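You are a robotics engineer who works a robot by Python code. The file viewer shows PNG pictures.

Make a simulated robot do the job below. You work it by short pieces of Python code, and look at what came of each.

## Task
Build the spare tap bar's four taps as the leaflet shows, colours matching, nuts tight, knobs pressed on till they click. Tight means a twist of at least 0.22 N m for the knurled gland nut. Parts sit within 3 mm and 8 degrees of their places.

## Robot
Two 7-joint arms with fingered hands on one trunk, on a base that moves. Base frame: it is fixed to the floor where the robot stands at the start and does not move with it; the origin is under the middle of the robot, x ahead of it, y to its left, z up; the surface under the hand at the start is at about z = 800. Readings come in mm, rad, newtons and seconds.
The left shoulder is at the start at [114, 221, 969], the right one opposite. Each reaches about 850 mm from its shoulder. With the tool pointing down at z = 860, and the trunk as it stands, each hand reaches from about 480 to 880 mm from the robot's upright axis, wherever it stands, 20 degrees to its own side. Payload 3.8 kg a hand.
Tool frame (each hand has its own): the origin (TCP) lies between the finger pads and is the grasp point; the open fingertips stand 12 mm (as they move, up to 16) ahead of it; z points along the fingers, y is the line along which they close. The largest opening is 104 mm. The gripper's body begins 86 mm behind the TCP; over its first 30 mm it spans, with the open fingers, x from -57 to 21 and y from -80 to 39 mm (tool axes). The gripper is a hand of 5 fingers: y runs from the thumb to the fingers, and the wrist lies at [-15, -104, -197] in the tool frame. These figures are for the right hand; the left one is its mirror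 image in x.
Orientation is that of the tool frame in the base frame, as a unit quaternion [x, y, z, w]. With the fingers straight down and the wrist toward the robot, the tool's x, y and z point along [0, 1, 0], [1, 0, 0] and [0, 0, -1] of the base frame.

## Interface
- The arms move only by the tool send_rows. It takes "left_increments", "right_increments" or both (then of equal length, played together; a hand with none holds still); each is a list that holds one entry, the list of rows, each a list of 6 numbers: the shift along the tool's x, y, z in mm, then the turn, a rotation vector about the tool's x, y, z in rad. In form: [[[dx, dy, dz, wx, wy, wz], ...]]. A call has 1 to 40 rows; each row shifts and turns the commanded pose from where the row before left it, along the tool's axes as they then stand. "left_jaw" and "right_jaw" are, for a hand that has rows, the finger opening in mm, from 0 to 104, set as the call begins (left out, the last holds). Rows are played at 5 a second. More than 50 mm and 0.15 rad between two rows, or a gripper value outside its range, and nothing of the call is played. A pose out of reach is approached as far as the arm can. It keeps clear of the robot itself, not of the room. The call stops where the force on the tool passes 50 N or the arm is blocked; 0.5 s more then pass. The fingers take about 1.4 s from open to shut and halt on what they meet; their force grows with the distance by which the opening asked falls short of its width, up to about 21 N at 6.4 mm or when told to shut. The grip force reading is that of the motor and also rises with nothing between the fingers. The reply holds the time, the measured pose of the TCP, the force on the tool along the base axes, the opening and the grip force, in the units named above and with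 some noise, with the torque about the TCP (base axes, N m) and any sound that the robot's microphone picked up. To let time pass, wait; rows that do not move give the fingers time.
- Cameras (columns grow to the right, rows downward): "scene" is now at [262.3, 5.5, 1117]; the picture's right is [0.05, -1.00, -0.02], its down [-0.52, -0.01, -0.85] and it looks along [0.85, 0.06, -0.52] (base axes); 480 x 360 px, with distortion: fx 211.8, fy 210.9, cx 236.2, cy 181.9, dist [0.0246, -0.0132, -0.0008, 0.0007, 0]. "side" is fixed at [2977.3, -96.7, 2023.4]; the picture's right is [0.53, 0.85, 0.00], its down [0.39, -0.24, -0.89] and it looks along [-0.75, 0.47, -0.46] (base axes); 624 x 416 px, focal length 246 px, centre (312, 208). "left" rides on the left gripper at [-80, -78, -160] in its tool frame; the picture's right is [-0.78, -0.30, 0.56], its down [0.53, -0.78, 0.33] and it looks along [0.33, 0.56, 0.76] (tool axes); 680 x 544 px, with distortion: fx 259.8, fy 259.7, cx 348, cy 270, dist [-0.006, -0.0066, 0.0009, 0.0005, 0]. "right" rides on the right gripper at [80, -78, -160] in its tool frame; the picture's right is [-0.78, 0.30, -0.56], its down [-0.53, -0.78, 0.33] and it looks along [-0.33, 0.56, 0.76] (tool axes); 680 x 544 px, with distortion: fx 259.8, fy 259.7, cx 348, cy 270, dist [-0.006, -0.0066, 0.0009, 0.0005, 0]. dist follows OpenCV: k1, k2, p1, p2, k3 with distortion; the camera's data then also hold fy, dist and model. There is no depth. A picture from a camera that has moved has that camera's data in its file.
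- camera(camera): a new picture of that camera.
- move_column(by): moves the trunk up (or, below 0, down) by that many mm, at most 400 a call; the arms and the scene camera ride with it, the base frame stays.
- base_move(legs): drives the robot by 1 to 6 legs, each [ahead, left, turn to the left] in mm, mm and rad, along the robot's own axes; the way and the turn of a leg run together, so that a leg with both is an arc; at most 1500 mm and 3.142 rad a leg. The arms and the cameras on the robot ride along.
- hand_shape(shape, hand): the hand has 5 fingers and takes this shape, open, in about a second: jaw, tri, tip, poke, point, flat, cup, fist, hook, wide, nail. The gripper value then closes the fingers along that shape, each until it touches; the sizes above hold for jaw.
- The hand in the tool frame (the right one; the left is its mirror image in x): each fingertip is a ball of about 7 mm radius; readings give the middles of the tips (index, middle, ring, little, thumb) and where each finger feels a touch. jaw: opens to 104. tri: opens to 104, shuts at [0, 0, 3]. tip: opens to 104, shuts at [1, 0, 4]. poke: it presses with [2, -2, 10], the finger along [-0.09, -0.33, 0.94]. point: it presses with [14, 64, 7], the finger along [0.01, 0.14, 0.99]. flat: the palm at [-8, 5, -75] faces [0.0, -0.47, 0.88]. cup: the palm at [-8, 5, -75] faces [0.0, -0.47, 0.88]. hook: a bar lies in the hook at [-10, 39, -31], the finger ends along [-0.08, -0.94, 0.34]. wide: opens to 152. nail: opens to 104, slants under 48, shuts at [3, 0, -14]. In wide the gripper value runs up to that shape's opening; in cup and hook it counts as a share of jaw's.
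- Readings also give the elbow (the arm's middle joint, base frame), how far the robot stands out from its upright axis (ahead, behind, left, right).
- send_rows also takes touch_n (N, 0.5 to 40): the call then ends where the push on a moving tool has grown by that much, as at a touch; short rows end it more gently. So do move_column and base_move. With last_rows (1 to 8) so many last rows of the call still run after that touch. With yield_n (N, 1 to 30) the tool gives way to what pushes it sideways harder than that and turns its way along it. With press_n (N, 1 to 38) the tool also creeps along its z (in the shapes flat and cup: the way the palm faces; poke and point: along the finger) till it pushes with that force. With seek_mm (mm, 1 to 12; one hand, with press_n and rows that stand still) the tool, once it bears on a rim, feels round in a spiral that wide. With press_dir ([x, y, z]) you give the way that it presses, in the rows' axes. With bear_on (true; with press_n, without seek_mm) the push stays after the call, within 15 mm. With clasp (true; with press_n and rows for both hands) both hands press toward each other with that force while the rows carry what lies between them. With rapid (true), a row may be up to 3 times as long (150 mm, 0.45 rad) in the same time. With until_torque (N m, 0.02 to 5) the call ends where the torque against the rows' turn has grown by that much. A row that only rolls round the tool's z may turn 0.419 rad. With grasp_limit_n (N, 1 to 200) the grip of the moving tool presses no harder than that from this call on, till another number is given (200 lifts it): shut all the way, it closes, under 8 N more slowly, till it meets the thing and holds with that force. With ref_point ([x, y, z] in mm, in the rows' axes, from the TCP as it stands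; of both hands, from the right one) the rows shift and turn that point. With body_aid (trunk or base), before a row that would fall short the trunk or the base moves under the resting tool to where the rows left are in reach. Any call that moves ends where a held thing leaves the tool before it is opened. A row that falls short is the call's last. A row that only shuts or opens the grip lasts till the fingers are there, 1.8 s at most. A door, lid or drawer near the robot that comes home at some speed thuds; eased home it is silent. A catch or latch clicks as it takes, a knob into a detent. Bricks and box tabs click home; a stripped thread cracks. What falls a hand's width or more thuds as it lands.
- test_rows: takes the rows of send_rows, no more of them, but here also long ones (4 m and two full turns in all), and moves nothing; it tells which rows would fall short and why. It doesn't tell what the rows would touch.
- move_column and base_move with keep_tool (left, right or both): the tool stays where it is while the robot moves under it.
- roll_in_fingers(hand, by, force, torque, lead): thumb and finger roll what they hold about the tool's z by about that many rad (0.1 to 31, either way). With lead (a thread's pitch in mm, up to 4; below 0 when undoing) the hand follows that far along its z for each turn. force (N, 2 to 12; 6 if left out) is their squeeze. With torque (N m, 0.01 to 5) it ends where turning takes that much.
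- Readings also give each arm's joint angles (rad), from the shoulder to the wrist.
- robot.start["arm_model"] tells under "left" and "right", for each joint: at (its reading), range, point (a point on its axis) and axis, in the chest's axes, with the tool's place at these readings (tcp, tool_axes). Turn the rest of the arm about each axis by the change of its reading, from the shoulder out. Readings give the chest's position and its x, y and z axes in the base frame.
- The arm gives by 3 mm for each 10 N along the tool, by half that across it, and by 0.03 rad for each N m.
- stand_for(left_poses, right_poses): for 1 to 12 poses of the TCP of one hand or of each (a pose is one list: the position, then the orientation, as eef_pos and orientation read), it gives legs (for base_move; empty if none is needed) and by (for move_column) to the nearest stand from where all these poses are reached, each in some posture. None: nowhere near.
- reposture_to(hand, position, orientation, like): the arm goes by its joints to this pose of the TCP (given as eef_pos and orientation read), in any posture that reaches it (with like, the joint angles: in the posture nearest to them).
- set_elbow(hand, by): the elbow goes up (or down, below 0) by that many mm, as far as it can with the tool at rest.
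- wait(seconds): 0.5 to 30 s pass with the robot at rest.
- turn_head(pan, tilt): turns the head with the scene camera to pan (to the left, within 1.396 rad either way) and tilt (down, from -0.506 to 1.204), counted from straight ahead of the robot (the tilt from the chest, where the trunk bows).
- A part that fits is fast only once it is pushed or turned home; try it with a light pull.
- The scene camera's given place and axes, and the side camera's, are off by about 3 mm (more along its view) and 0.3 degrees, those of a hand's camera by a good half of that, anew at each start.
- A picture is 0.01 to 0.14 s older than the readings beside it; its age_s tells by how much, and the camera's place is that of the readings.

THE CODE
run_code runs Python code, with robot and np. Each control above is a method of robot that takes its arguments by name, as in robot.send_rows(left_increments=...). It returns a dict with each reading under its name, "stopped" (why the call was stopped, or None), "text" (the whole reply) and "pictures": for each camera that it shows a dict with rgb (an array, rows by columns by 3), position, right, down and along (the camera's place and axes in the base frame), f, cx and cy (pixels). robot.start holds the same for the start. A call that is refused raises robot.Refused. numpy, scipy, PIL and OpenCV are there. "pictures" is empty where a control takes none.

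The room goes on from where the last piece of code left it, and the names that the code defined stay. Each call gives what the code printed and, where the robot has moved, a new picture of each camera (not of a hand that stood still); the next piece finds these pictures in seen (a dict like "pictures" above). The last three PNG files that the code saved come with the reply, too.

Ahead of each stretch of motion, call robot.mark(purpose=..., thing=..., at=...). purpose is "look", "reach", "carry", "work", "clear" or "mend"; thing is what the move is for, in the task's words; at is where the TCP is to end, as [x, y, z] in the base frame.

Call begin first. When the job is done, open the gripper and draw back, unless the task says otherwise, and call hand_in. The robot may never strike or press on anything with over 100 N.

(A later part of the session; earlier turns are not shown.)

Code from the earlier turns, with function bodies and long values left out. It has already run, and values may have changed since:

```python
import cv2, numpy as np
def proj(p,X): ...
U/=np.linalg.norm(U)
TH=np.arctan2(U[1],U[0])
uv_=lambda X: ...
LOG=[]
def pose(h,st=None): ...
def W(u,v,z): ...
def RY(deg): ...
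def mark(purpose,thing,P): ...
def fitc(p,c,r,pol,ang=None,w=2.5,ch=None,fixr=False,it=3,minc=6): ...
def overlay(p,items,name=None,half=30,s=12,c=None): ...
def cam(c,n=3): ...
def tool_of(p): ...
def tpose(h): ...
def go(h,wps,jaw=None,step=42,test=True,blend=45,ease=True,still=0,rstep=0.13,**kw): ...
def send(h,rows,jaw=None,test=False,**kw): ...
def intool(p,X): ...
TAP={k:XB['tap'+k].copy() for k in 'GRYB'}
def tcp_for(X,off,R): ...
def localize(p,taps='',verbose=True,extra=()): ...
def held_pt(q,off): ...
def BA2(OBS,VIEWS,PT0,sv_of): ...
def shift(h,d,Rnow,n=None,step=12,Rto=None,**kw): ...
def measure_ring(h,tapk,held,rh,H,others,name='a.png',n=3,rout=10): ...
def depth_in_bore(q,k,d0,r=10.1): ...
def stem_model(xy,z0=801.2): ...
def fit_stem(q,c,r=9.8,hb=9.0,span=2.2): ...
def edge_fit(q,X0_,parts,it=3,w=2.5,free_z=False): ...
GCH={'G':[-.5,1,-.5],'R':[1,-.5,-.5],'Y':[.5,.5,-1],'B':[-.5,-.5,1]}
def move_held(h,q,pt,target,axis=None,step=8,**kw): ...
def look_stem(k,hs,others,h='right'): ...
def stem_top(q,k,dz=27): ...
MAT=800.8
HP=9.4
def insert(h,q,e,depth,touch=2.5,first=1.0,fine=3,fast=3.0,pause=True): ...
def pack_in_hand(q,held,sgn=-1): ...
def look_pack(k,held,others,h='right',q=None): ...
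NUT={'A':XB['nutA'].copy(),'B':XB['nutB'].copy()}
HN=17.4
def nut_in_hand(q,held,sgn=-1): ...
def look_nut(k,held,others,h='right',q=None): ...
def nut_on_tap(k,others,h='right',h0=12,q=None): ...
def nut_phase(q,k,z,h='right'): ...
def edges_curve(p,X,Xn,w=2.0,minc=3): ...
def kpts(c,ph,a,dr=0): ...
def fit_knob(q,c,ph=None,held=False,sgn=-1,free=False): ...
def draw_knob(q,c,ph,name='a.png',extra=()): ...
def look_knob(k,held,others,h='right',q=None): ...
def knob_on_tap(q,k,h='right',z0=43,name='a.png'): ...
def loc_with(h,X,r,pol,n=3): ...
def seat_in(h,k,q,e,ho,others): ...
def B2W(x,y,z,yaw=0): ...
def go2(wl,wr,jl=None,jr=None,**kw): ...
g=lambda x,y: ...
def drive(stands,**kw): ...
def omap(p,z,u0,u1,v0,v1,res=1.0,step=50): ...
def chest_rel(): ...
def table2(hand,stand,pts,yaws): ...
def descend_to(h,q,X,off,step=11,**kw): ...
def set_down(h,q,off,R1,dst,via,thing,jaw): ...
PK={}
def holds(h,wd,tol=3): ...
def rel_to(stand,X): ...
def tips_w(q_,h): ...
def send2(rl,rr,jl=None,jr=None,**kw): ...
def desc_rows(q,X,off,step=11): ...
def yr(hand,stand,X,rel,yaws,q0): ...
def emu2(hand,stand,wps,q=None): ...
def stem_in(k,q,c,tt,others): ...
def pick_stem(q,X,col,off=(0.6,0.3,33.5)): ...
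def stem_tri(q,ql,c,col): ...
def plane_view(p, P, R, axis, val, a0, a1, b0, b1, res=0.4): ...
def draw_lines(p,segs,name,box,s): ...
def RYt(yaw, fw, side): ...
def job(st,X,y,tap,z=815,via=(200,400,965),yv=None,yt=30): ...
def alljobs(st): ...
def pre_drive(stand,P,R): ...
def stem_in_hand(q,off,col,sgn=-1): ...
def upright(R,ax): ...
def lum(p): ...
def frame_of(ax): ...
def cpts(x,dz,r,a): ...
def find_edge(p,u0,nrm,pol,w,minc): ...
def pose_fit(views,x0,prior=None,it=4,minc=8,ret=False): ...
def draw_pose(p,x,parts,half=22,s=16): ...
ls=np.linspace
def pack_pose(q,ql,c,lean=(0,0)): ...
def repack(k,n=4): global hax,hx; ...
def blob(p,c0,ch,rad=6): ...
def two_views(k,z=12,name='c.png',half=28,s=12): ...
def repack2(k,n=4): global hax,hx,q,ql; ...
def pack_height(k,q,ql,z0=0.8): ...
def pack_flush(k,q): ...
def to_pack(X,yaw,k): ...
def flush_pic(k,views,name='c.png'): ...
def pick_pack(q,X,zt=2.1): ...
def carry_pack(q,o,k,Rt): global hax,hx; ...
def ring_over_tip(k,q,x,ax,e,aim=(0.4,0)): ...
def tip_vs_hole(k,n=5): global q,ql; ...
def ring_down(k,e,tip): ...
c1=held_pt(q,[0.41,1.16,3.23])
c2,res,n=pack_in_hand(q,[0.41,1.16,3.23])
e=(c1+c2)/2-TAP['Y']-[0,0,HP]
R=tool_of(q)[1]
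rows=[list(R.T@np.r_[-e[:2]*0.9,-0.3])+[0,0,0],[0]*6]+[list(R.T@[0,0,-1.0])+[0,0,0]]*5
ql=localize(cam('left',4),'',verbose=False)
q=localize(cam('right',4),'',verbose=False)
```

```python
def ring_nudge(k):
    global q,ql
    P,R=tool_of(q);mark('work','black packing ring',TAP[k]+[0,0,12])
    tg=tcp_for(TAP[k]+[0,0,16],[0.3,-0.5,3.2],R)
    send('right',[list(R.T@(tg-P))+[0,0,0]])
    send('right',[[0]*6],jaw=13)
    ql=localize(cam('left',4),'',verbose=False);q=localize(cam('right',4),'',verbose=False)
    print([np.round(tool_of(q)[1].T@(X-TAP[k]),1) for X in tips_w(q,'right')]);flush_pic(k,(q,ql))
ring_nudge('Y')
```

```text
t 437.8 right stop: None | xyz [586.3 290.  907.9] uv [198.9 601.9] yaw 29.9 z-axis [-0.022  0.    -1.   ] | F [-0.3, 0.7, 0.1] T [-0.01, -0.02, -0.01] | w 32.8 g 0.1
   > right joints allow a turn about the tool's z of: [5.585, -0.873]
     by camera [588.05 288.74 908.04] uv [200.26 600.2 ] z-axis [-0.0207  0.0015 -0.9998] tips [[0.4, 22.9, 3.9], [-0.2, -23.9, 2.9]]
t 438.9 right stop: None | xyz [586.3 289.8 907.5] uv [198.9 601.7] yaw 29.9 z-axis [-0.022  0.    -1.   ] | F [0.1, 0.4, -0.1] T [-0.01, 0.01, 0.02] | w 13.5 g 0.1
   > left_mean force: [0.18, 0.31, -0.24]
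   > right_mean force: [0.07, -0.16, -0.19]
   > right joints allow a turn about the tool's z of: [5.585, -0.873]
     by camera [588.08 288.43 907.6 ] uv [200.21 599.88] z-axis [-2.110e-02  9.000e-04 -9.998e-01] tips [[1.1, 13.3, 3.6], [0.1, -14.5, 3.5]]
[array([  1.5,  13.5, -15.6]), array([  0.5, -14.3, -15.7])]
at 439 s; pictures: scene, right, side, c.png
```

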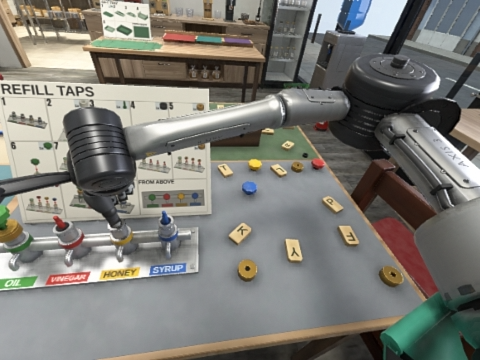

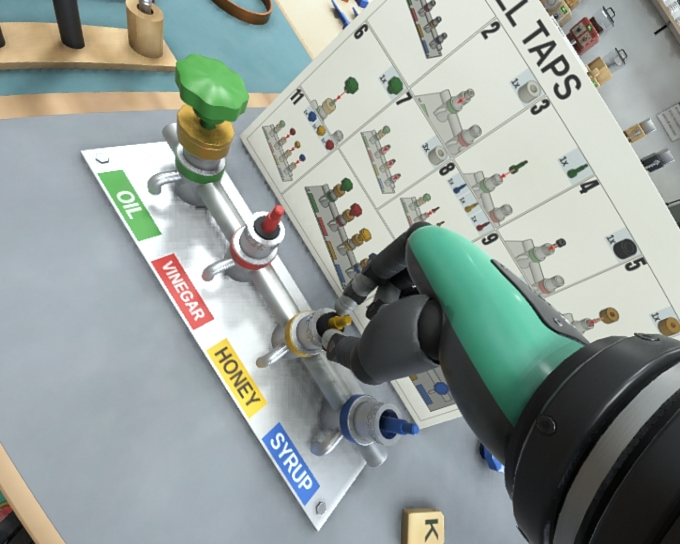

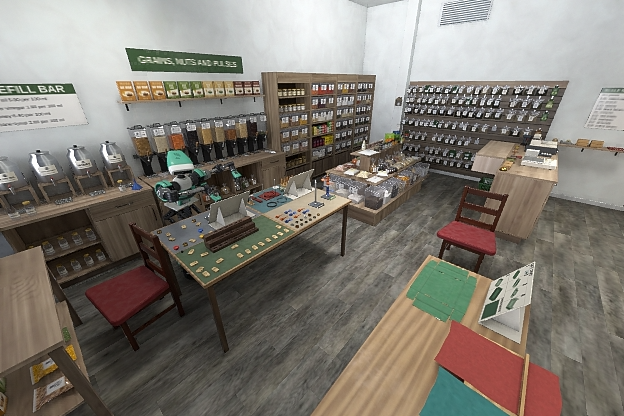

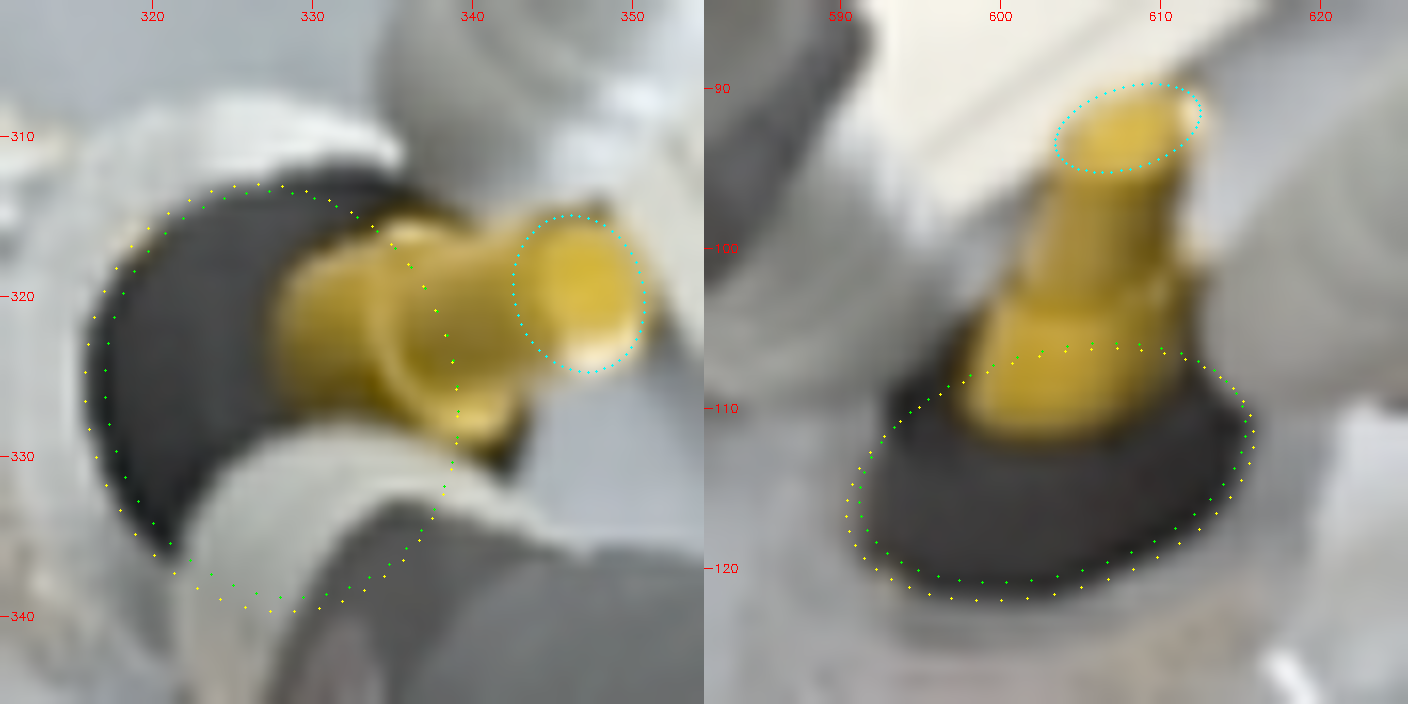

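```python
R=tool_of(q)[1]
r=send('right',[list(R.T@[0,0,-1.4])+[0,0,0]]*6,touch_n=4)
ql=localize(cam('left',4),'',verbose=False);q=localize(cam('right',4),'',verbose=False)
print([np.round(tool_of(q)[1].T@(X-TAP['Y']),1) for X in tips_w(q,'right')]);flush_pic('Y',(q,ql))
```

```text
t 440.6 right stop: None | xyz [587.  290.3 899.3] uv [199.7 602. ] yaw 29.9 z-axis [-0.022  0.    -1.   ] | F [-0.7, 0.8, 0.0] T [0.0, 0.01, 0.04] | w 14.0 g 0.2
   > right joints allow a turn about the tool's z of: [5.585, -0.873]
     by camera [586.36 288.23 899.72] uv [198.5  600.19] z-axis [-0.0201  0.0023 -0.9998] tips [[1.1, 13.3, 3.6], [0.1, -14.5, 3.5]]
[array([ 0.9, 13.7, -7.3]), array([ -0.1, -14.1,  -7.4])]
at 441 s; pictures: scene, right, side, c.png
```

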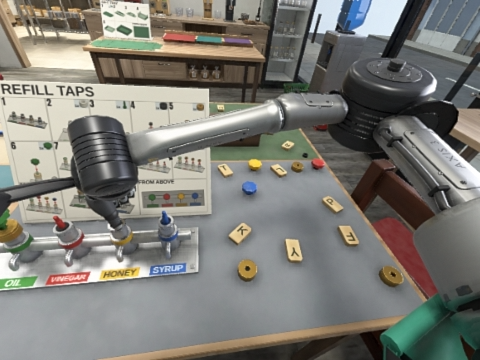

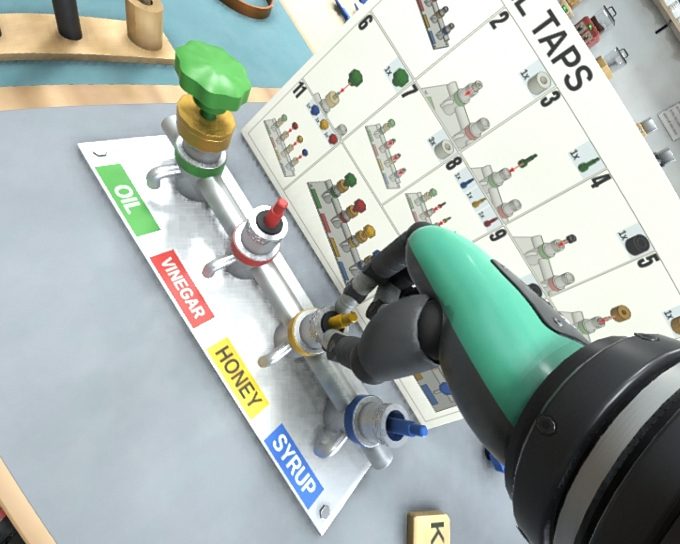

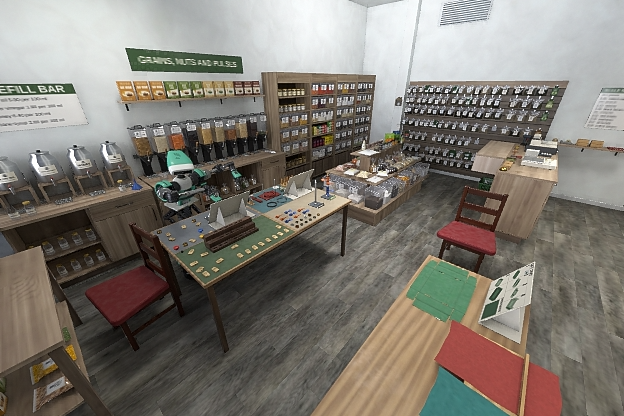

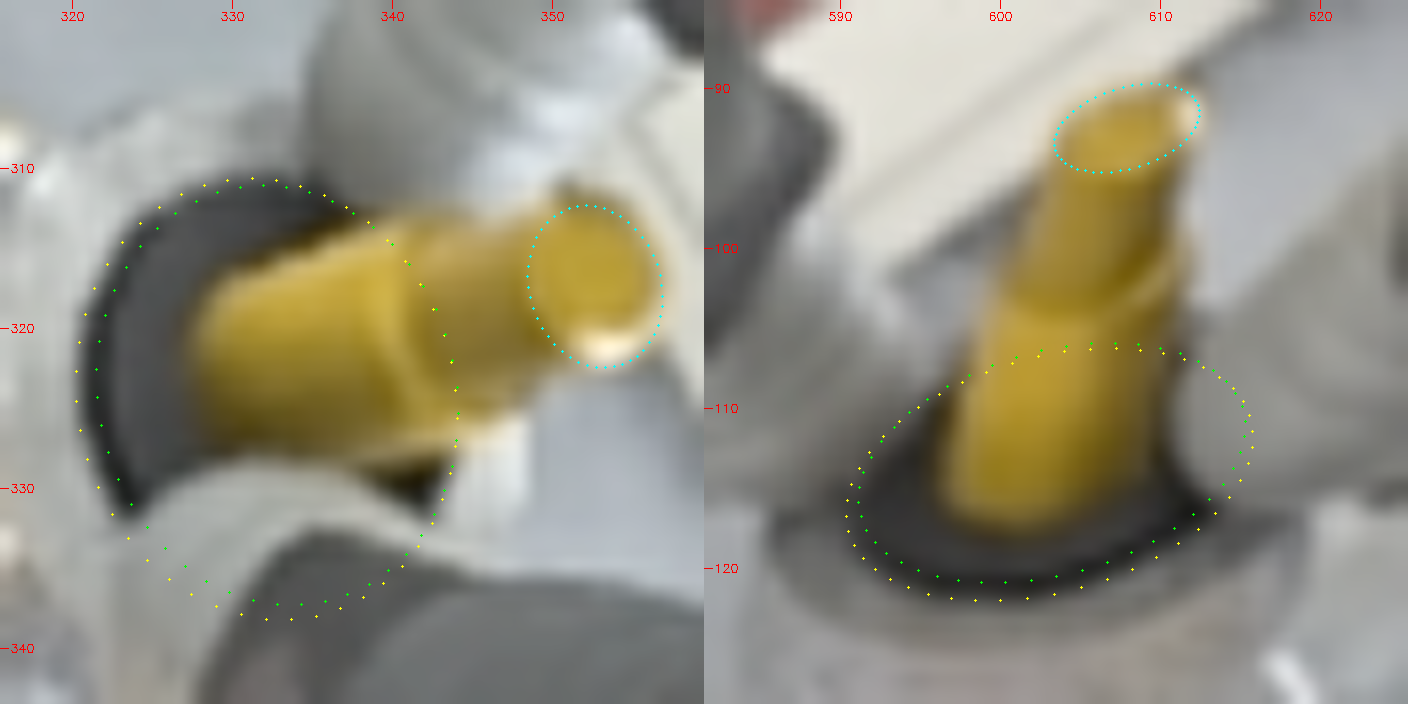

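```python
q,X=to_pack(PK['D'],-27,'Y')
```

```text
t 445.1 right stop: None | xyz [1056.8 -134.6  840.3] uv [529.9  61.4] yaw -26.9 z-axis [-0.005 -0.007 -1.   ] | F [0.5, 0.5, -1.1] T [-0.01, 0.0, -0.01] | w 31.9 g 0.0
   > right joints allow a turn about the tool's z of: [0.873, -0.349]
     by camera [1055.49 -135.93  840.82] uv [528.26  60.51] z-axis [-0.0058 -0.0092 -0.9999] tips [[0.4, 22.7, 3.7], [-0.2, -23.3, 3.6]]
  located with 4 points, med px 0.04 tool shift [ 1.22  2.27 -0.53] z-axis [-0.005  -0.0047 -1.    ]
ring [1057.36 -134.22  810.2 ] r 5.16 res 0.08 n 72
[530.54963848  61.62151421] [-0.26729266  0.87296848 30.09177179]
at 445 s; pictures: scene, right, side, a.png
```

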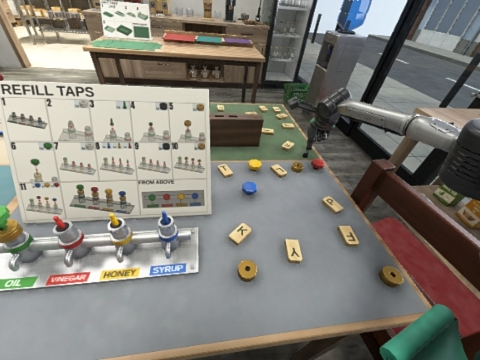

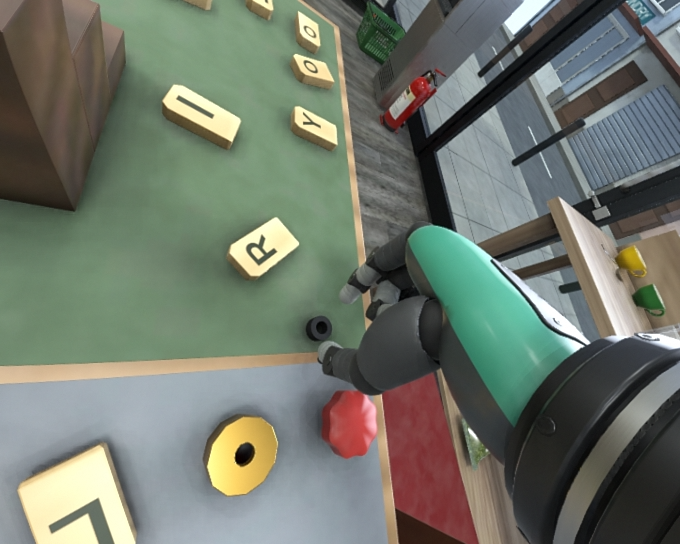

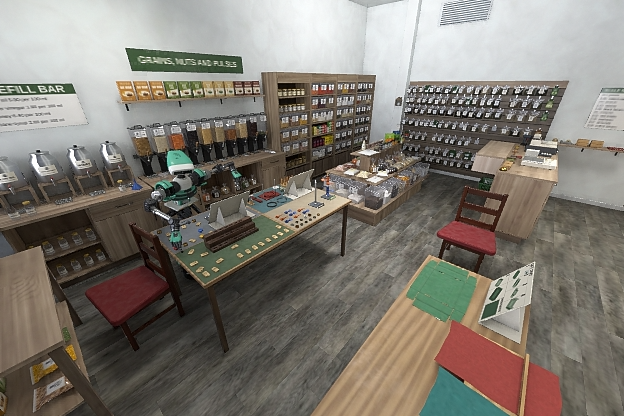

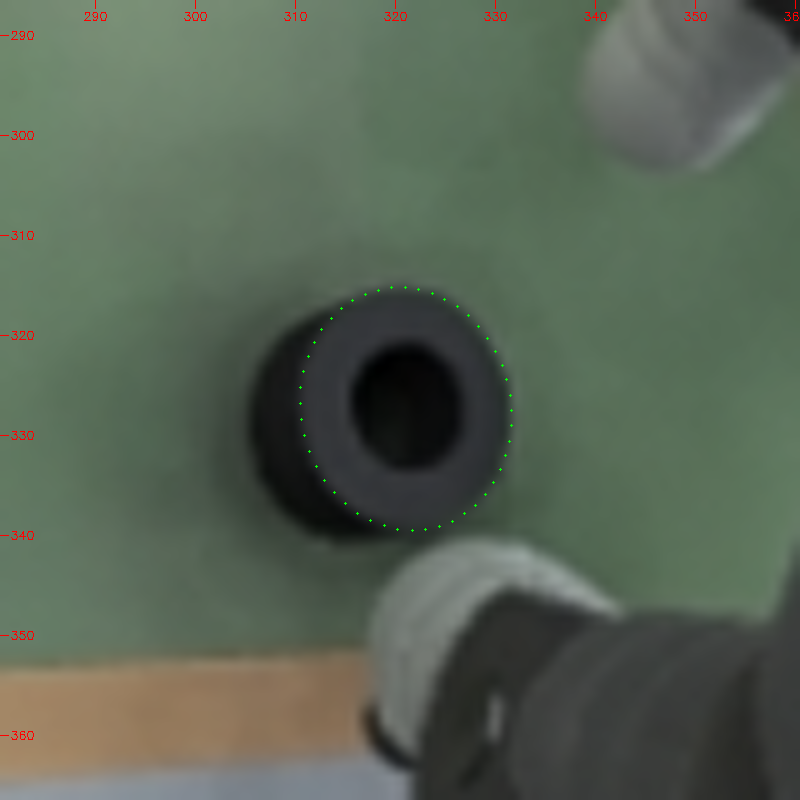

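```python
QK1=q
want=np.array([0.4,-0.4,2.2])
r=descend_to('right',q,X,list(want+[1.2,-0.2,0]))
q=localize(cam('right',3),'',verbose=False);f=fitc(q,X,5.2,-1,w=3);o=intool(q,f['c']);print('  ring in tool',np.round(o,2))
if abs(o[0]-0.4)>0.9 or o[2]>2.9 or abs(o[1])>2.5:
    send('right',[list((o-want)*[0.7,0.7,1])+[0,0,0]],touch_n=2)
    q=localize(cam('right',3),'',verbose=False);f=fitc(q,X,5.2,-1,w=3);o=intool(q,f['c']);print('  ring in tool',np.round(o,2))
r=send('right',[[0]*6],jaw=0,grasp_limit_n=5)
q=localize(cam('right',3),'',verbose=False);c,res,n=pack_in_hand(q,o);o=intool(q,c);print('  held',np.round(o,2),res,n)
overlay(q,[(c,9.75,(0,255,0)),(c-[0,0,HP],9.75,(0,255,0))],'b.png',half=36,s=12);
```

```text
t 446.1 right stop: None | xyz [1057.4 -136.1  812.8] uv [530.1  59.8] yaw -26.9 z-axis [-0.002 -0.007 -1.   ] | F [0.1, 0.1, 0.4] T [0.0, 0.01, -0.03] | w 31.9 g 0.1
   > right joints allow a turn about the tool's z of: [0.873, -0.349]
     by camera [1057.06 -137.2   811.75] uv [529.41  58.85] z-axis [-0.0039 -0.0082 -1.    ] tips [[0.4, 22.7, 3.7], [-0.2, -23.3, 3.6]]
  ring in tool [ 1.25 -0.83  1.87]
t 447.6 right stop: None | xyz [1057.2 -136.1  813.1] uv [529.9  59.9] yaw -26.9 z-axis [-0.002 -0.007 -1.   ] | F [-0.4, -0.4, -0.8] T [0.06, 0.02, -0.02] | w 15.0 g 4.8
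   > left_mean force: [-0.28, 0.12, -0.18]
   > right_mean force: [0.01, -0.08, 0.0]
   > right_touch: [[0.4, 9.2, 4.0], -, -, -, [0.1, -10.0, 3.0]]
   > right joints allow a turn about the tool's z of: [0.873, -0.349]
     by camera [1056.88 -137.16  812.08] uv [529.25  58.93] z-axis [-0.0032 -0.0081 -1.    ] tips [[0.2, 13.9, 4.8], [0.0, -15.7, 2.6]]
  held [1.42 0.06 1.87] 0.08028148059545703 50
at 448 s; pictures: scene, right, side, b.png
```

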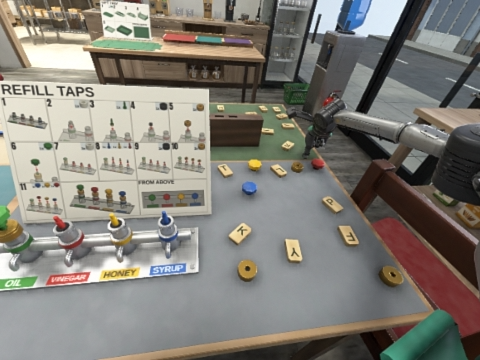

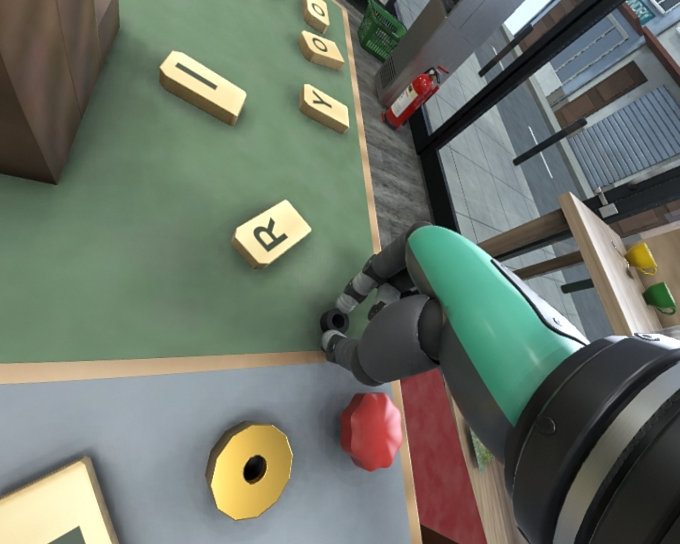

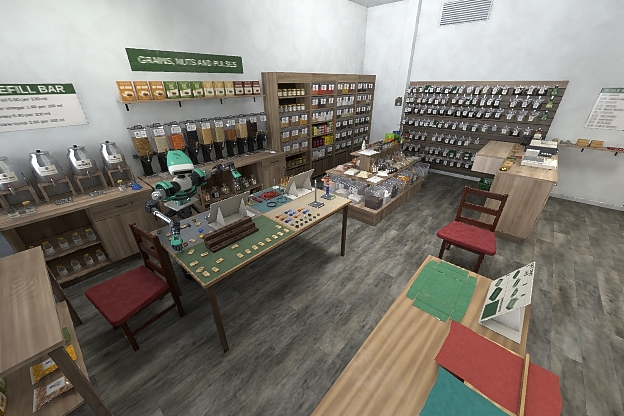

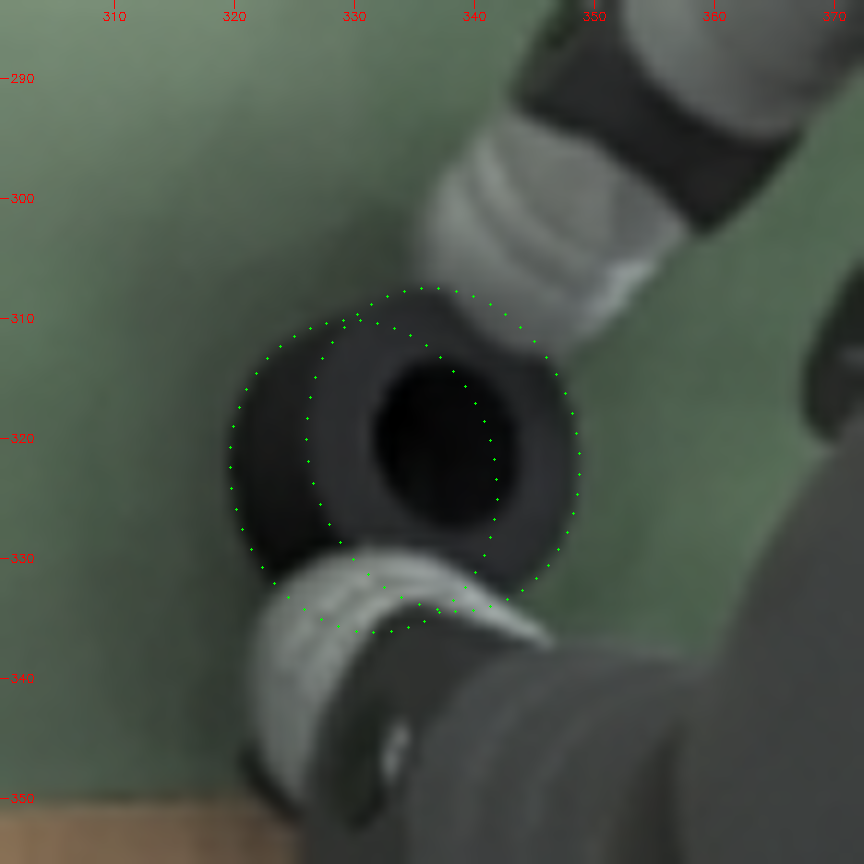

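```python
Rt=RY(30);P,R=tpose('right');Pg=tcp_for(TAP['B']+[0,0,35+HP],o,Rt);mark('carry','black packing ring',Pg)
r=go('right',[(P+np.r_[-8*U,60],R),(W(320,280,935),RY(0)),(W(215,430,962),RY(22)),(Pg+[0,0,20],Rt),(Pg,Rt)])
q,e,ho=look_pack('B',o+[0,0,0.8],'')
ql=localize(cam('left',5),'',verbose=False);ps=localize(cam('scene',6),'',verbose=False);c=held_pt(q,ho);print(proj(ql,c),proj(ps,c))
overlay(ps,[(c,9.75),(c-[0,0,HP],9.75),(TAP['B']+[0,0,27.8],3.4,(255,255,0)),(TAP['B'],10.3,(0,255,0))],'b.png',half=20,s=18,c=proj(ps,c-[0,0,15]));
```

```text
t 451.5 right stop: None | xyz [615.2 205.3 936.1] uv [202.7 512.5] yaw 29.8 z-axis [ 0.003  0.003 -1.   ] | F [0.0, -0.1, 0.5] T [-0.02, -0.01, 0.02] | w 15.1 g 5.0
   > right_touch: [[0.4, 9.3, 3.8], -, -, -, [-0.4, -10.4, 3.6]]
   > right joints allow a turn about the tool's z of: [5.411, -0.698]
     by camera [614.23 203.71 934.86] uv [201.29 511.23] z-axis [ 0.0022  0.0045 -1.    ] tips [[0.2, 13.9, 4.8], [0.0, -15.7, 2.6]]
  in tool [1.25 0.55 2.67] res 0.09 50 | underside - mouth [ 3.04  2.91 34.73]
[694.59434272  13.43800606] [160.98666638 205.24502979]
at 451 s; pictures: scene, right, side, a.png, b.png
```

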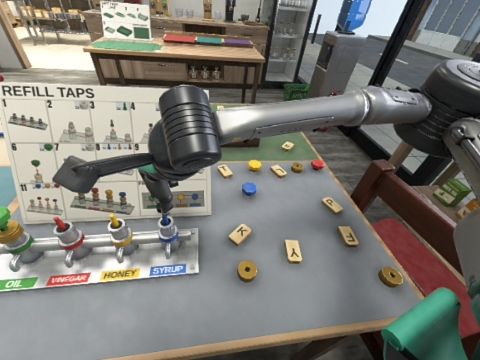

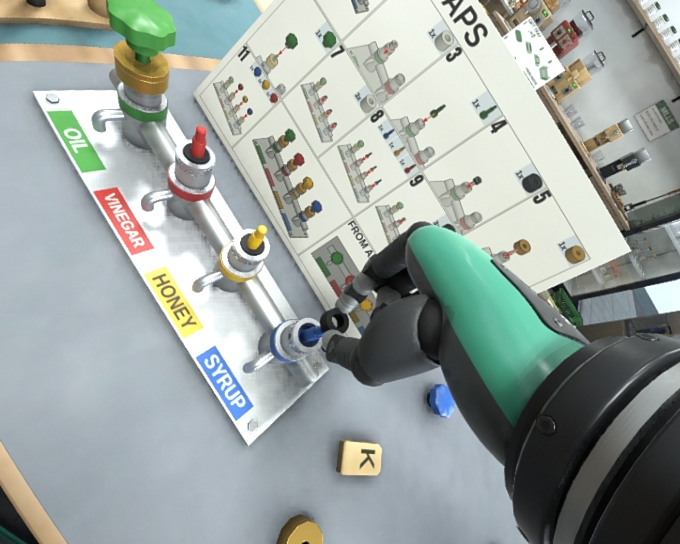

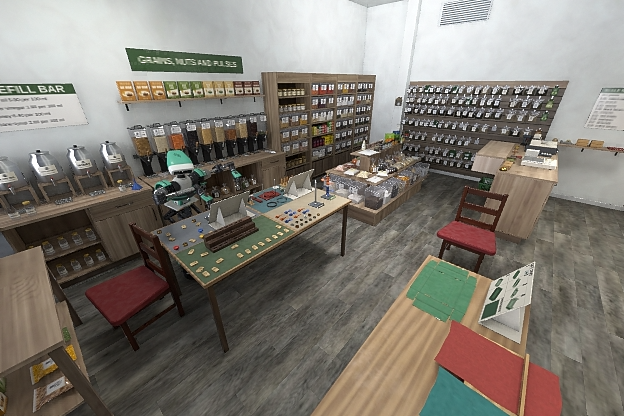

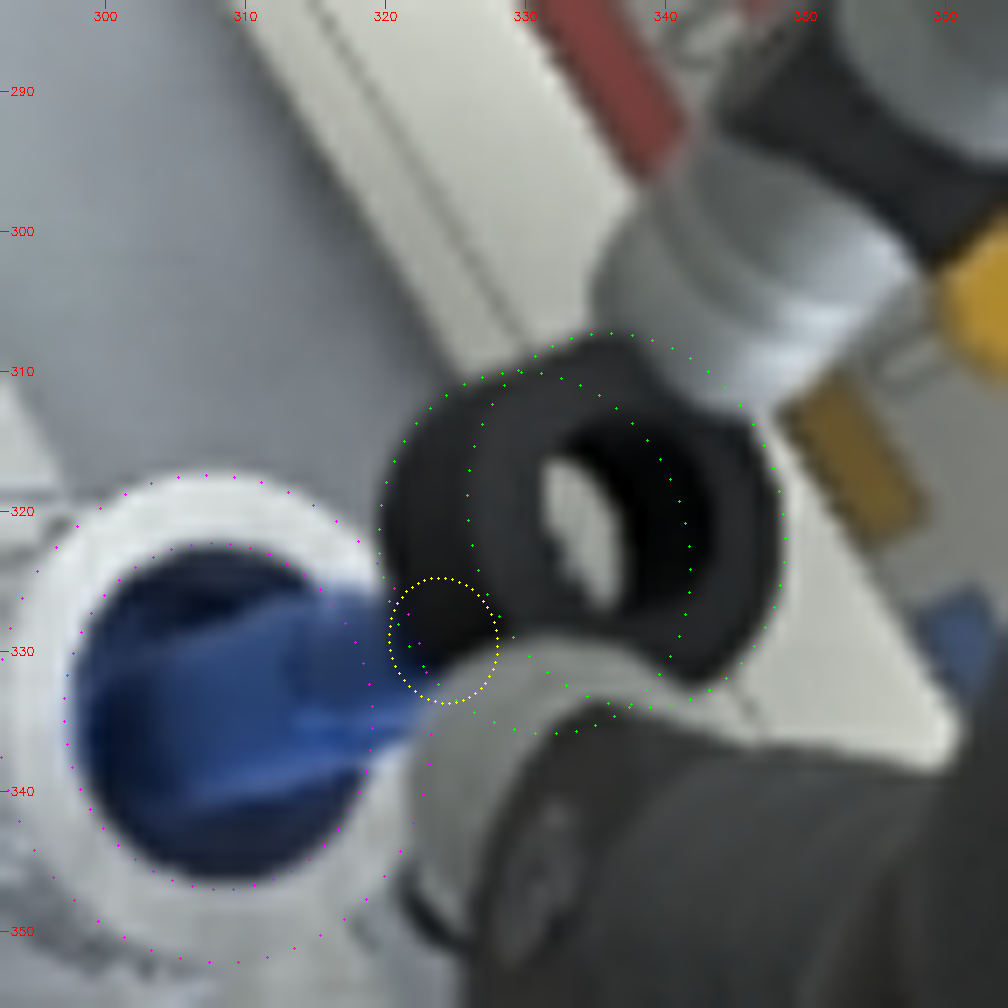

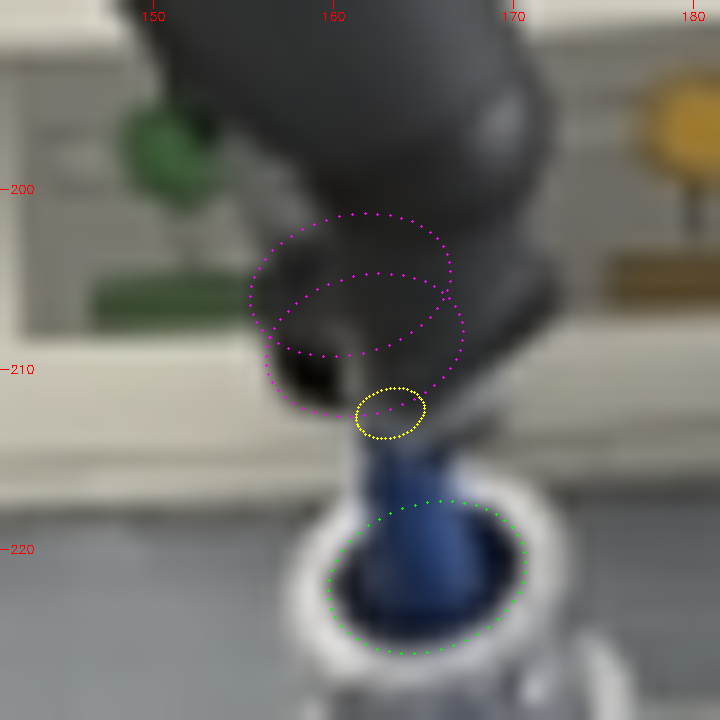

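```python
hx=np.array([1.43,0.37,2.3]);hax=np.array([0,0,-1.]);c=held_pt(q,hx);ax=tool_of(q)[1]@hax;x=np.r_[c,ax[:2]];e=c-HP*ax-TAP['B']
r=ring_over_tip('B',q,x,ax,e,aim=(0,-0.3))
def tip_vs_hole1(k,n=5):
    global q
    q=localize(cam('right',n),'',verbose=False)
    c,res,m=pack_in_hand(q,hx);e=c-[0,0,HP]-TAP[k]
    tt=fitc(q,TAP[k]+[0,0,28.2],3.6,1,w=2.5,ch=GCH[k],minc=2,fixr=True,ang=ls(0,6.28,40))
    print('  underside - mouth',np.round(e,2),'in tool',np.round(intool(q,c),2),'| tip - axis',np.round(tt['c']-TAP[k],2),'res %.2f'%tt['res'],tt['n'])
    overlay(q,[(c,9.75,(0,255,0)),(c,5.2,(0,255,0)),(tt['c'],3.4,(0,255,255))],'c.png',half=22,s=16)
    return e,tt['c']-TAP[k]
e,tp_=tip_vs_hole1('B')
```

```text
t 453.0 right stop: None | xyz [612.4 201.3 920. ] uv [198.9 509.4] yaw 29.8 z-axis [ 0.001  0.004 -1.   ] | F [0.1, -0.9, 0.4] T [-0.01, 0.0, 0.0] | w 15.1 g 4.7
   > right_touch: [[-0.1, 9.0, 4.0], -, -, -, [-0.2, -10.6, 3.2]]
   > right joints allow a turn about the tool's z of: [5.411, -0.698]
     by camera [612.64 200.1  919.34] uv [198.74 508.22] z-axis [ 0.0029  0.0041 -1.    ] tips [[0.2, 13.9, 4.8], [0.0, -15.7, 2.6]]
  underside - mouth [-0.33 -0.87 19.82] in tool [1.43 0.37 2.3 ] | tip - axis [-0.17 -0.3  28.2 ] res 0.26 37
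at 453 s; pictures: scene, right, side, c.png
```

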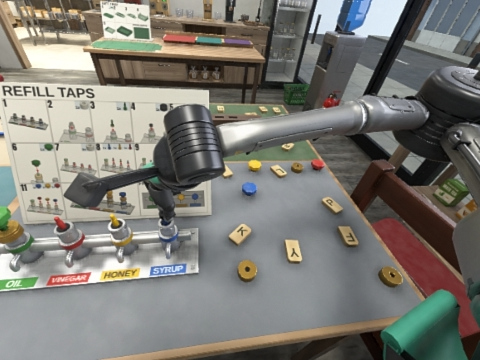

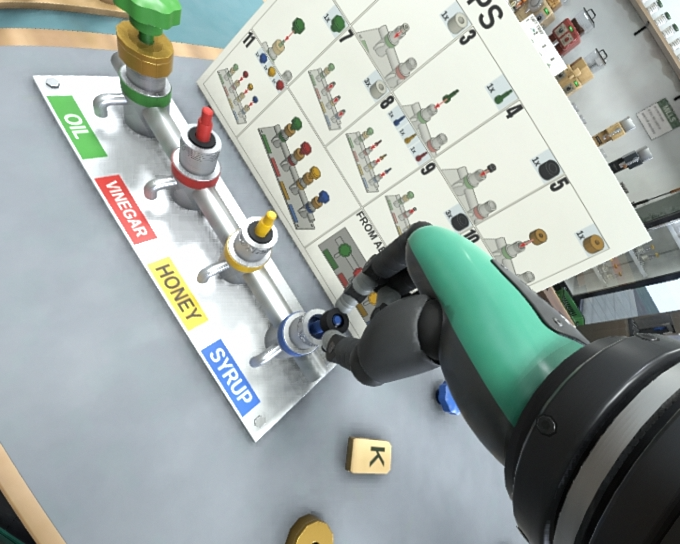

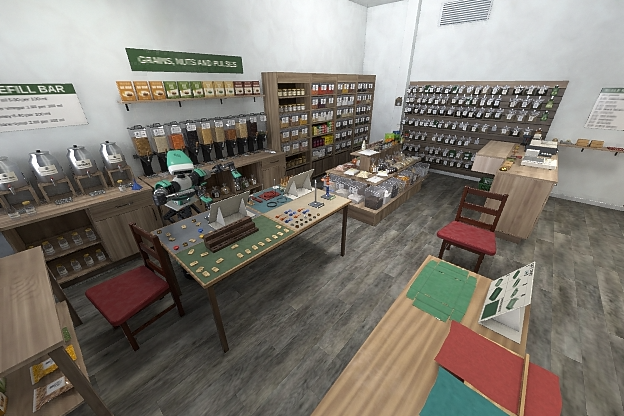

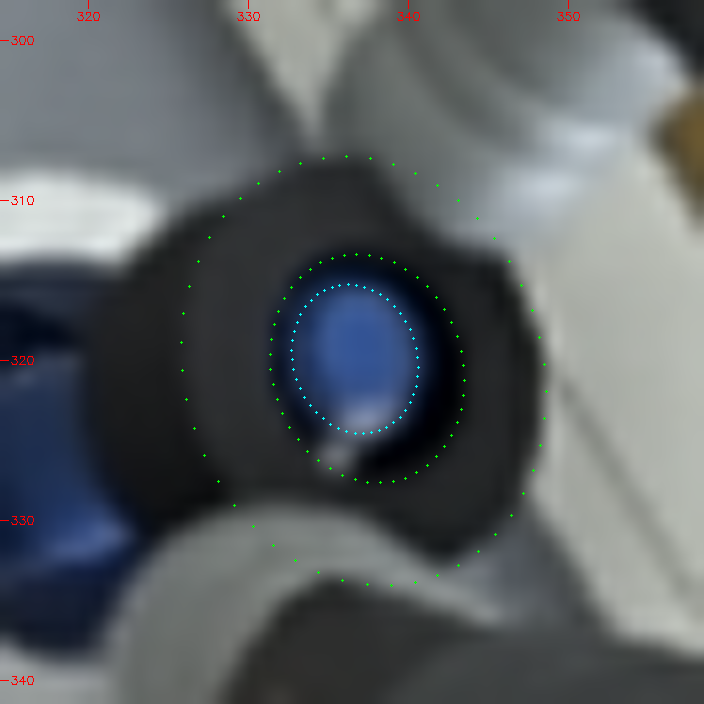

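```python
r=ring_down('B',e,(0.0,-0.25))
q=localize(cam('right',4),'',verbose=False)
c1=held_pt(q,hx);c2,res,n=pack_in_hand(q,hx);print(c1-TAP['B']-[0,0,HP],c2-TAP['B']-[0,0,HP],res,n)
e=(c1+c2)/2-TAP['B']-[0,0,HP];R=tool_of(q)[1]
if r['stopped'] is None and e[2]<4 and np.linalg.norm(e[:2])<1.5:
    rows=[list(R.T@np.r_[-e[:2]*0.9,-0.5])+[0,0,0]]+[list(R.T@[0,0,-1.0])+[0,0,0]]*5
    r=send('right',rows,touch_n=2.5)
    q=localize(cam('right',4),'',verbose=False);e=held_pt(q,hx)-TAP['B']-[0,0,HP];print(e)
    if e[2]<0:
        mark('clear','black packing ring',tpose('right')[0]);r=send('right',[[0]*6],jaw=26)
        q=localize(cam('right',4),'',verbose=False)
flush_pic('B',(q,))
```

```text
t 455.5 right stop: None | xyz [614.1 201.8 900.8] uv [200.6 509.4] yaw 29.8 z-axis [ 0.001  0.004 -1.   ] | F [0.7, -1.0, -0.2] T [-0.02, 0.03, -0.02] | w 15.1 g 4.8
   > right_touch: [[0.3, 8.5, 4.1], -, -, -, [-0.6, -9.7, 2.9]]
   > right joints allow a turn about the tool's z of: [5.411, -0.698]
     by camera [613.75 201.18 901.68] uv [200.12 508.94] z-axis [ 0.0024  0.0054 -1.    ] tips [[0.2, 13.9, 4.8], [0.0, -15.7, 2.6]]
[ 0.12614319 -0.22586992  1.51611572] [0.31495434 0.05626872 1.51611572] 0.27614533098370053 43
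t 457.4 right stop: stopped in row 6 (right hand): the force on the tool changed by as much as was asked; the commanded pose now lies on the row's line, as far along as the tool got | xyz [612.4 202.1 897.7] uv [199.1 510.2] yaw 29.8 z-axis [ 0.005  0.007 -1.   ] | F [1.1, -0.6, 1.0] T [-0.03, -0.05, 0.0] | w 15.6 g 4.9
   > right_touch: [[0.9, 10.4, 4.6], -, -, -, [-0.4, -10.3, 2.9]]
   > right joints allow a turn about the tool's z of: [5.411, -0.698]
   > stopped in row 6 (right hand): the force on the tool changed by as much as was asked; the commanded pose now lies on the row's line, as far along as the tool got
     by camera [612.14 201.56 898.85] uv [198.68 509.76] z-axis [ 0.0048  0.0058 -1.    ] tips [[0.2, 13.9, 4.8], [0.0, -15.7, 2.6]]
[ 0.22440248  0.13288903 -1.2310285 ]
t 458.9 right stop: None | xyz [613.  201.9 898.5] uv [199.6 509.8] yaw 29.8 z-axis [ 0.002  0.006 -1.   ] | F [-0.3, 0.8, -0.9] T [0.0, 0.01, 0.0] | w 25.0 g 0.1
   > left_mean force: [-0.01, -0.09, -0.01]
   > right_mean force: [0.16, -0.24, 0.79]
   > right joints allow a turn about the tool's z of: [5.411, -0.698]
     by camera [612.76 200.87 898.03] uv [199.08 508.92] z-axis [ 0.0037  0.0052 -1.    ] tips [[0.5, 20.0, 4.3], [0.2, -19.8, 3.0]]
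at 459 s; pictures: scene, right, side, c.png
```

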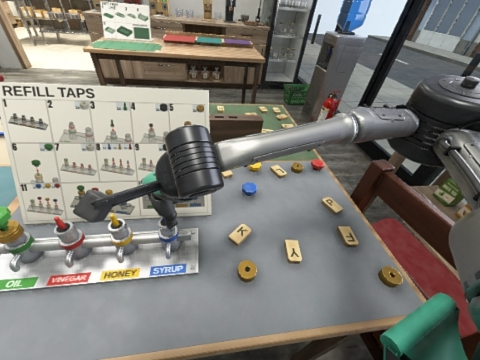

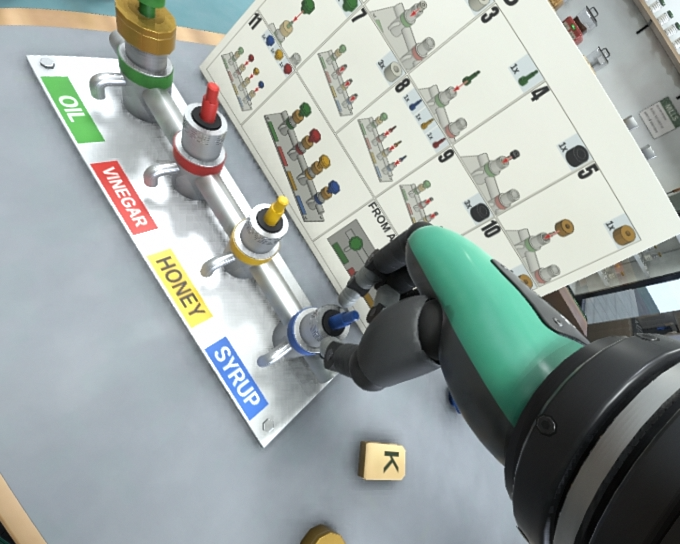

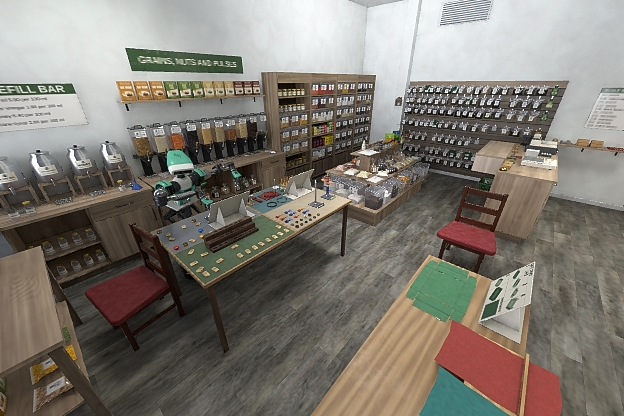

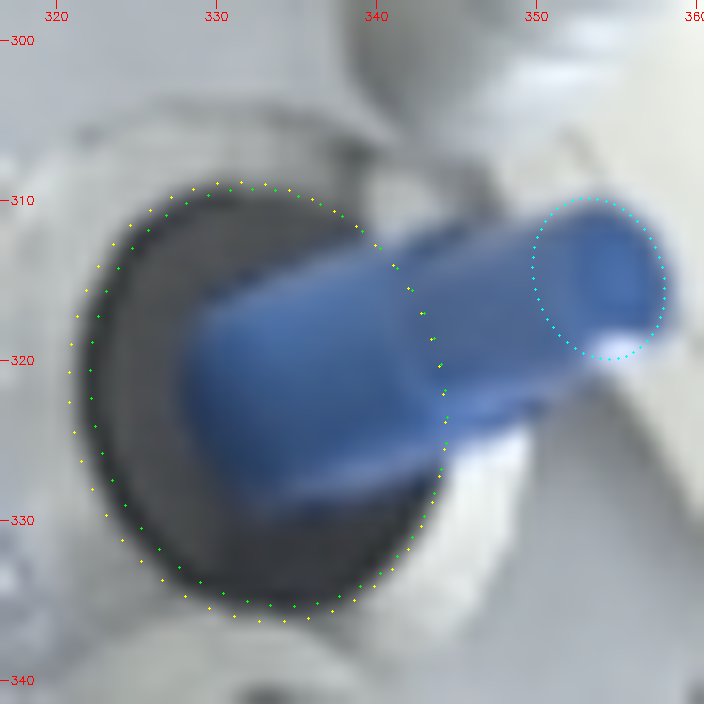

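```python
for i,L in enumerate(LOG):
    if 'fingers rolled' in L or 'cut short' in L or ('stopped' in L and L['stopped'] and 'torque' in L['stopped']):
        print('---',i,LOG[i-1]['time_s'],'->',L['time_s']);P,R=pose('right',L);print('yaw',np.degrees(np.arctan2(R[1,1],R[0,1])-TH),P,L['right_grip_width'],L['right_ft_torque'])
        for k in ('stopped','fingers rolled','strokes','cut short'):
            if k in L: print(k,':',L[k])
idx=[i for i,L in enumerate(LOG) if 'fingers rolled' in L]
for L in LOG[idx[0]-4:idx[-1]+8]:
    P,R=pose('right',L);print(L['time_s'],np.round(P,1),'yaw %.0f'%np.degrees(np.arctan2(R[1,1],R[0,1])-TH),L['right_grip_width'],L['right_grasp_force'],L['right_force'],L['right_ft_torque'],(L['stopped'] or '')[:60])
```

```text
--- 35 70.7 -> 91.2
yaw 30.112653636124108 [536.6 460.9 895.5] 41.0 [-0.01, -0.01, 0.0]
stopped : None
fingers rolled : 6.283
strokes : 10
--- 36 91.2 -> 151.5
yaw -39.614066260735235 [528.1 456.9 890.6] 47.5 [0.01, 0.01, 0.0]
stopped : None
fingers rolled : 12.723
strokes : 17
--- 39 155.1 -> 158.2
yaw 29.38832606842998 [536.4 462.7 891. ] 29.0 [0.03, -0.03, 0.37]
stopped : stopped in row 8 (right hand): the torque grew by the amount asked; the commanded pose is now the measured one
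--- 62 213.2 -> 222.7
yaw -90.24333905371708 [ 868.6 1458.3 1168.9] 32.9 [0.0, 0.01, -0.02]
stopped : None
cut short : leg 1
--- 63 222.7 -> 233.8
yaw -179.62190738977387 [1214.8  579.6 1170.6] 32.9 [-0.03, 0.0, 0.0]
stopped : None
cut short : leg 1
--- 91 286.9 -> 299.4
yaw -90.82662629838366 [ 865.  1470.1 1169. ] 17.0 [0.01, 0.01, -0.01]
stopped : None
cut short : leg 3
--- 92 299.4 -> 314.9
yaw -0.3553855534803155 [ 602.9   74.4 1168.6] 19.5 [0.0, 0.0, -0.04]
stopped : None
cut short : leg 2
63.5 [473.2 206.2 815.1] yaw -20 36.3 9.6 [-0.6, -0.3, -0.4] [0.0, 0.0, -0.01] 
66.4 [536.1 462.8 932.8] yaw 30 36.2 9.8 [0.8, -0.1, -1.9] [-0.01, -0.01, 0.04] 
67.8 [535.5 460.4 905.7] yaw 30 36.2 10.0 [-0.1, -0.2, -1.1] [0.02, 0.01, 0.0] 
70.7 [536.6 461.9 897.2] yaw 30 36.5 10.0 [-0.2, 0.0, 0.4] [-0.01, -0.01, 0.01] stopped in row 12 (right hand): the force on the tool change
91.2 [536.6 460.9 895.5] yaw 30 41.0 0.0 [0.0, -1.0, -0.3] [-0.01, -0.01, 0.0] 
151.5 [528.1 456.9 890.6] yaw -40 47.5 0.1 [-1.1, 1.4, -0.4] [0.01, 0.01, 0.0] 
154.3 [536.7 460.8 891.6] yaw 40 50.8 0.0 [0.4, 0.4, -0.2] [-0.04, 0.03, -0.01] 
155.1 [536.6 462.2 891. ] yaw 40 35.8 2.9 [-0.3, -0.3, 0.8] [0.0, -0.01, 0.0] 
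158.2 [536.4 462.7 891. ] yaw 29 29.0 20.8 [0.4, 1.5, -0.6] [0.03, -0.03, 0.37] stopped in row 8 (right hand): the torque grew by the amount
159.9 [535.4 463.5 891.4] yaw 29 61.8 0.0 [-0.4, 0.8, 0.5] [0.0, -0.02, 0.0] 
163.2 [498.7 130.1 860.7] yaw -45 61.9 0.1 [0.2, -0.1, 0.3] [-0.04, -0.02, 0.0] 
164.7 [498.2 130.5 824.4] yaw -65 54.0 0.0 [0.9, 0.1, -0.4] [0.02, 0.01, 0.0] 
166.4 [498.2 130.6 824.6] yaw -65 36.9 14.4 [0.1, -0.7, 0.9] [0.01, 0.01, -0.03]
at 459 s; pictures: none, as the robot has not moved
```

```python
def fit_nut(q,X,w=4):
    f=fitc(q,np.r_[X[:2],MAT+HN],5.3,-1,w=w);f2=fitc(q,f['c'],19.2,0,w=2.5)
    print('  nut hole',np.round(uv_(f['c']),2),'r %.2f res %.2f'%(f['r'],f['res']),'| rim',np.round(uv_(f2['c']),2),'r %.2f res %.2f'%(f2['r'],f2['res']),'in tool',np.round(intool(q,f['c']),2))
    overlay(q,[(f['c'],19.2,(0,255,0)),(f['c'],5.3,(0,255,0)),(f['c']-[0,0,HN],19.2)],'a.png',half=45,s=10);return f['c']
XN=np.r_[NUT['D'][:2],MAT+HN];Rk=RY(-20);P,R=tpose('right')
mark('reach','knurled gland nut',XN-[0,0,3.4])
r=go('right',[(P+[0,0,50],R),(W(260,330,935),RY(8)),(XN+np.r_[-8*U,68],Rk),(XN+[0,0,32],Rk)],jaw=54)
q=localize(cam('right',3),'');XN=fit_nut(q,XN)
```

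```text
t 462.4 right stop: None | xyz [969.7 -97.3 850.3] uv [456.9 121.9] yaw -19.9 z-axis [-0.002 -0.004 -1.   ] | F [-0.4, -1.5, 0.6] T [0.02, 0.02, -0.02] | w 53.4 g 0.0
   > right joints allow a turn about the tool's z of: [1.745, -0.524]
     by camera [967.94 -98.73 848.72] uv [454.84 120.98] z-axis [-0.0011 -0.0033 -1.    ] tips [[0.0, 34.3, 4.3], [0.1, -34.8, 2.7]]
  located with 7 points, med px 0.06 tool shift [1.16 2.03 1.15] z-axis [-1.3e-03 -2.0e-04 -1.0e+00]
  nut hole [457.36 120.28] r 5.36 res 0.10 | rim [457.14 120.33] r 19.10 res 0.26 in tool [-1.88  1.62 31.68]
at 462 s; pictures: scene, right, side, a.png
```

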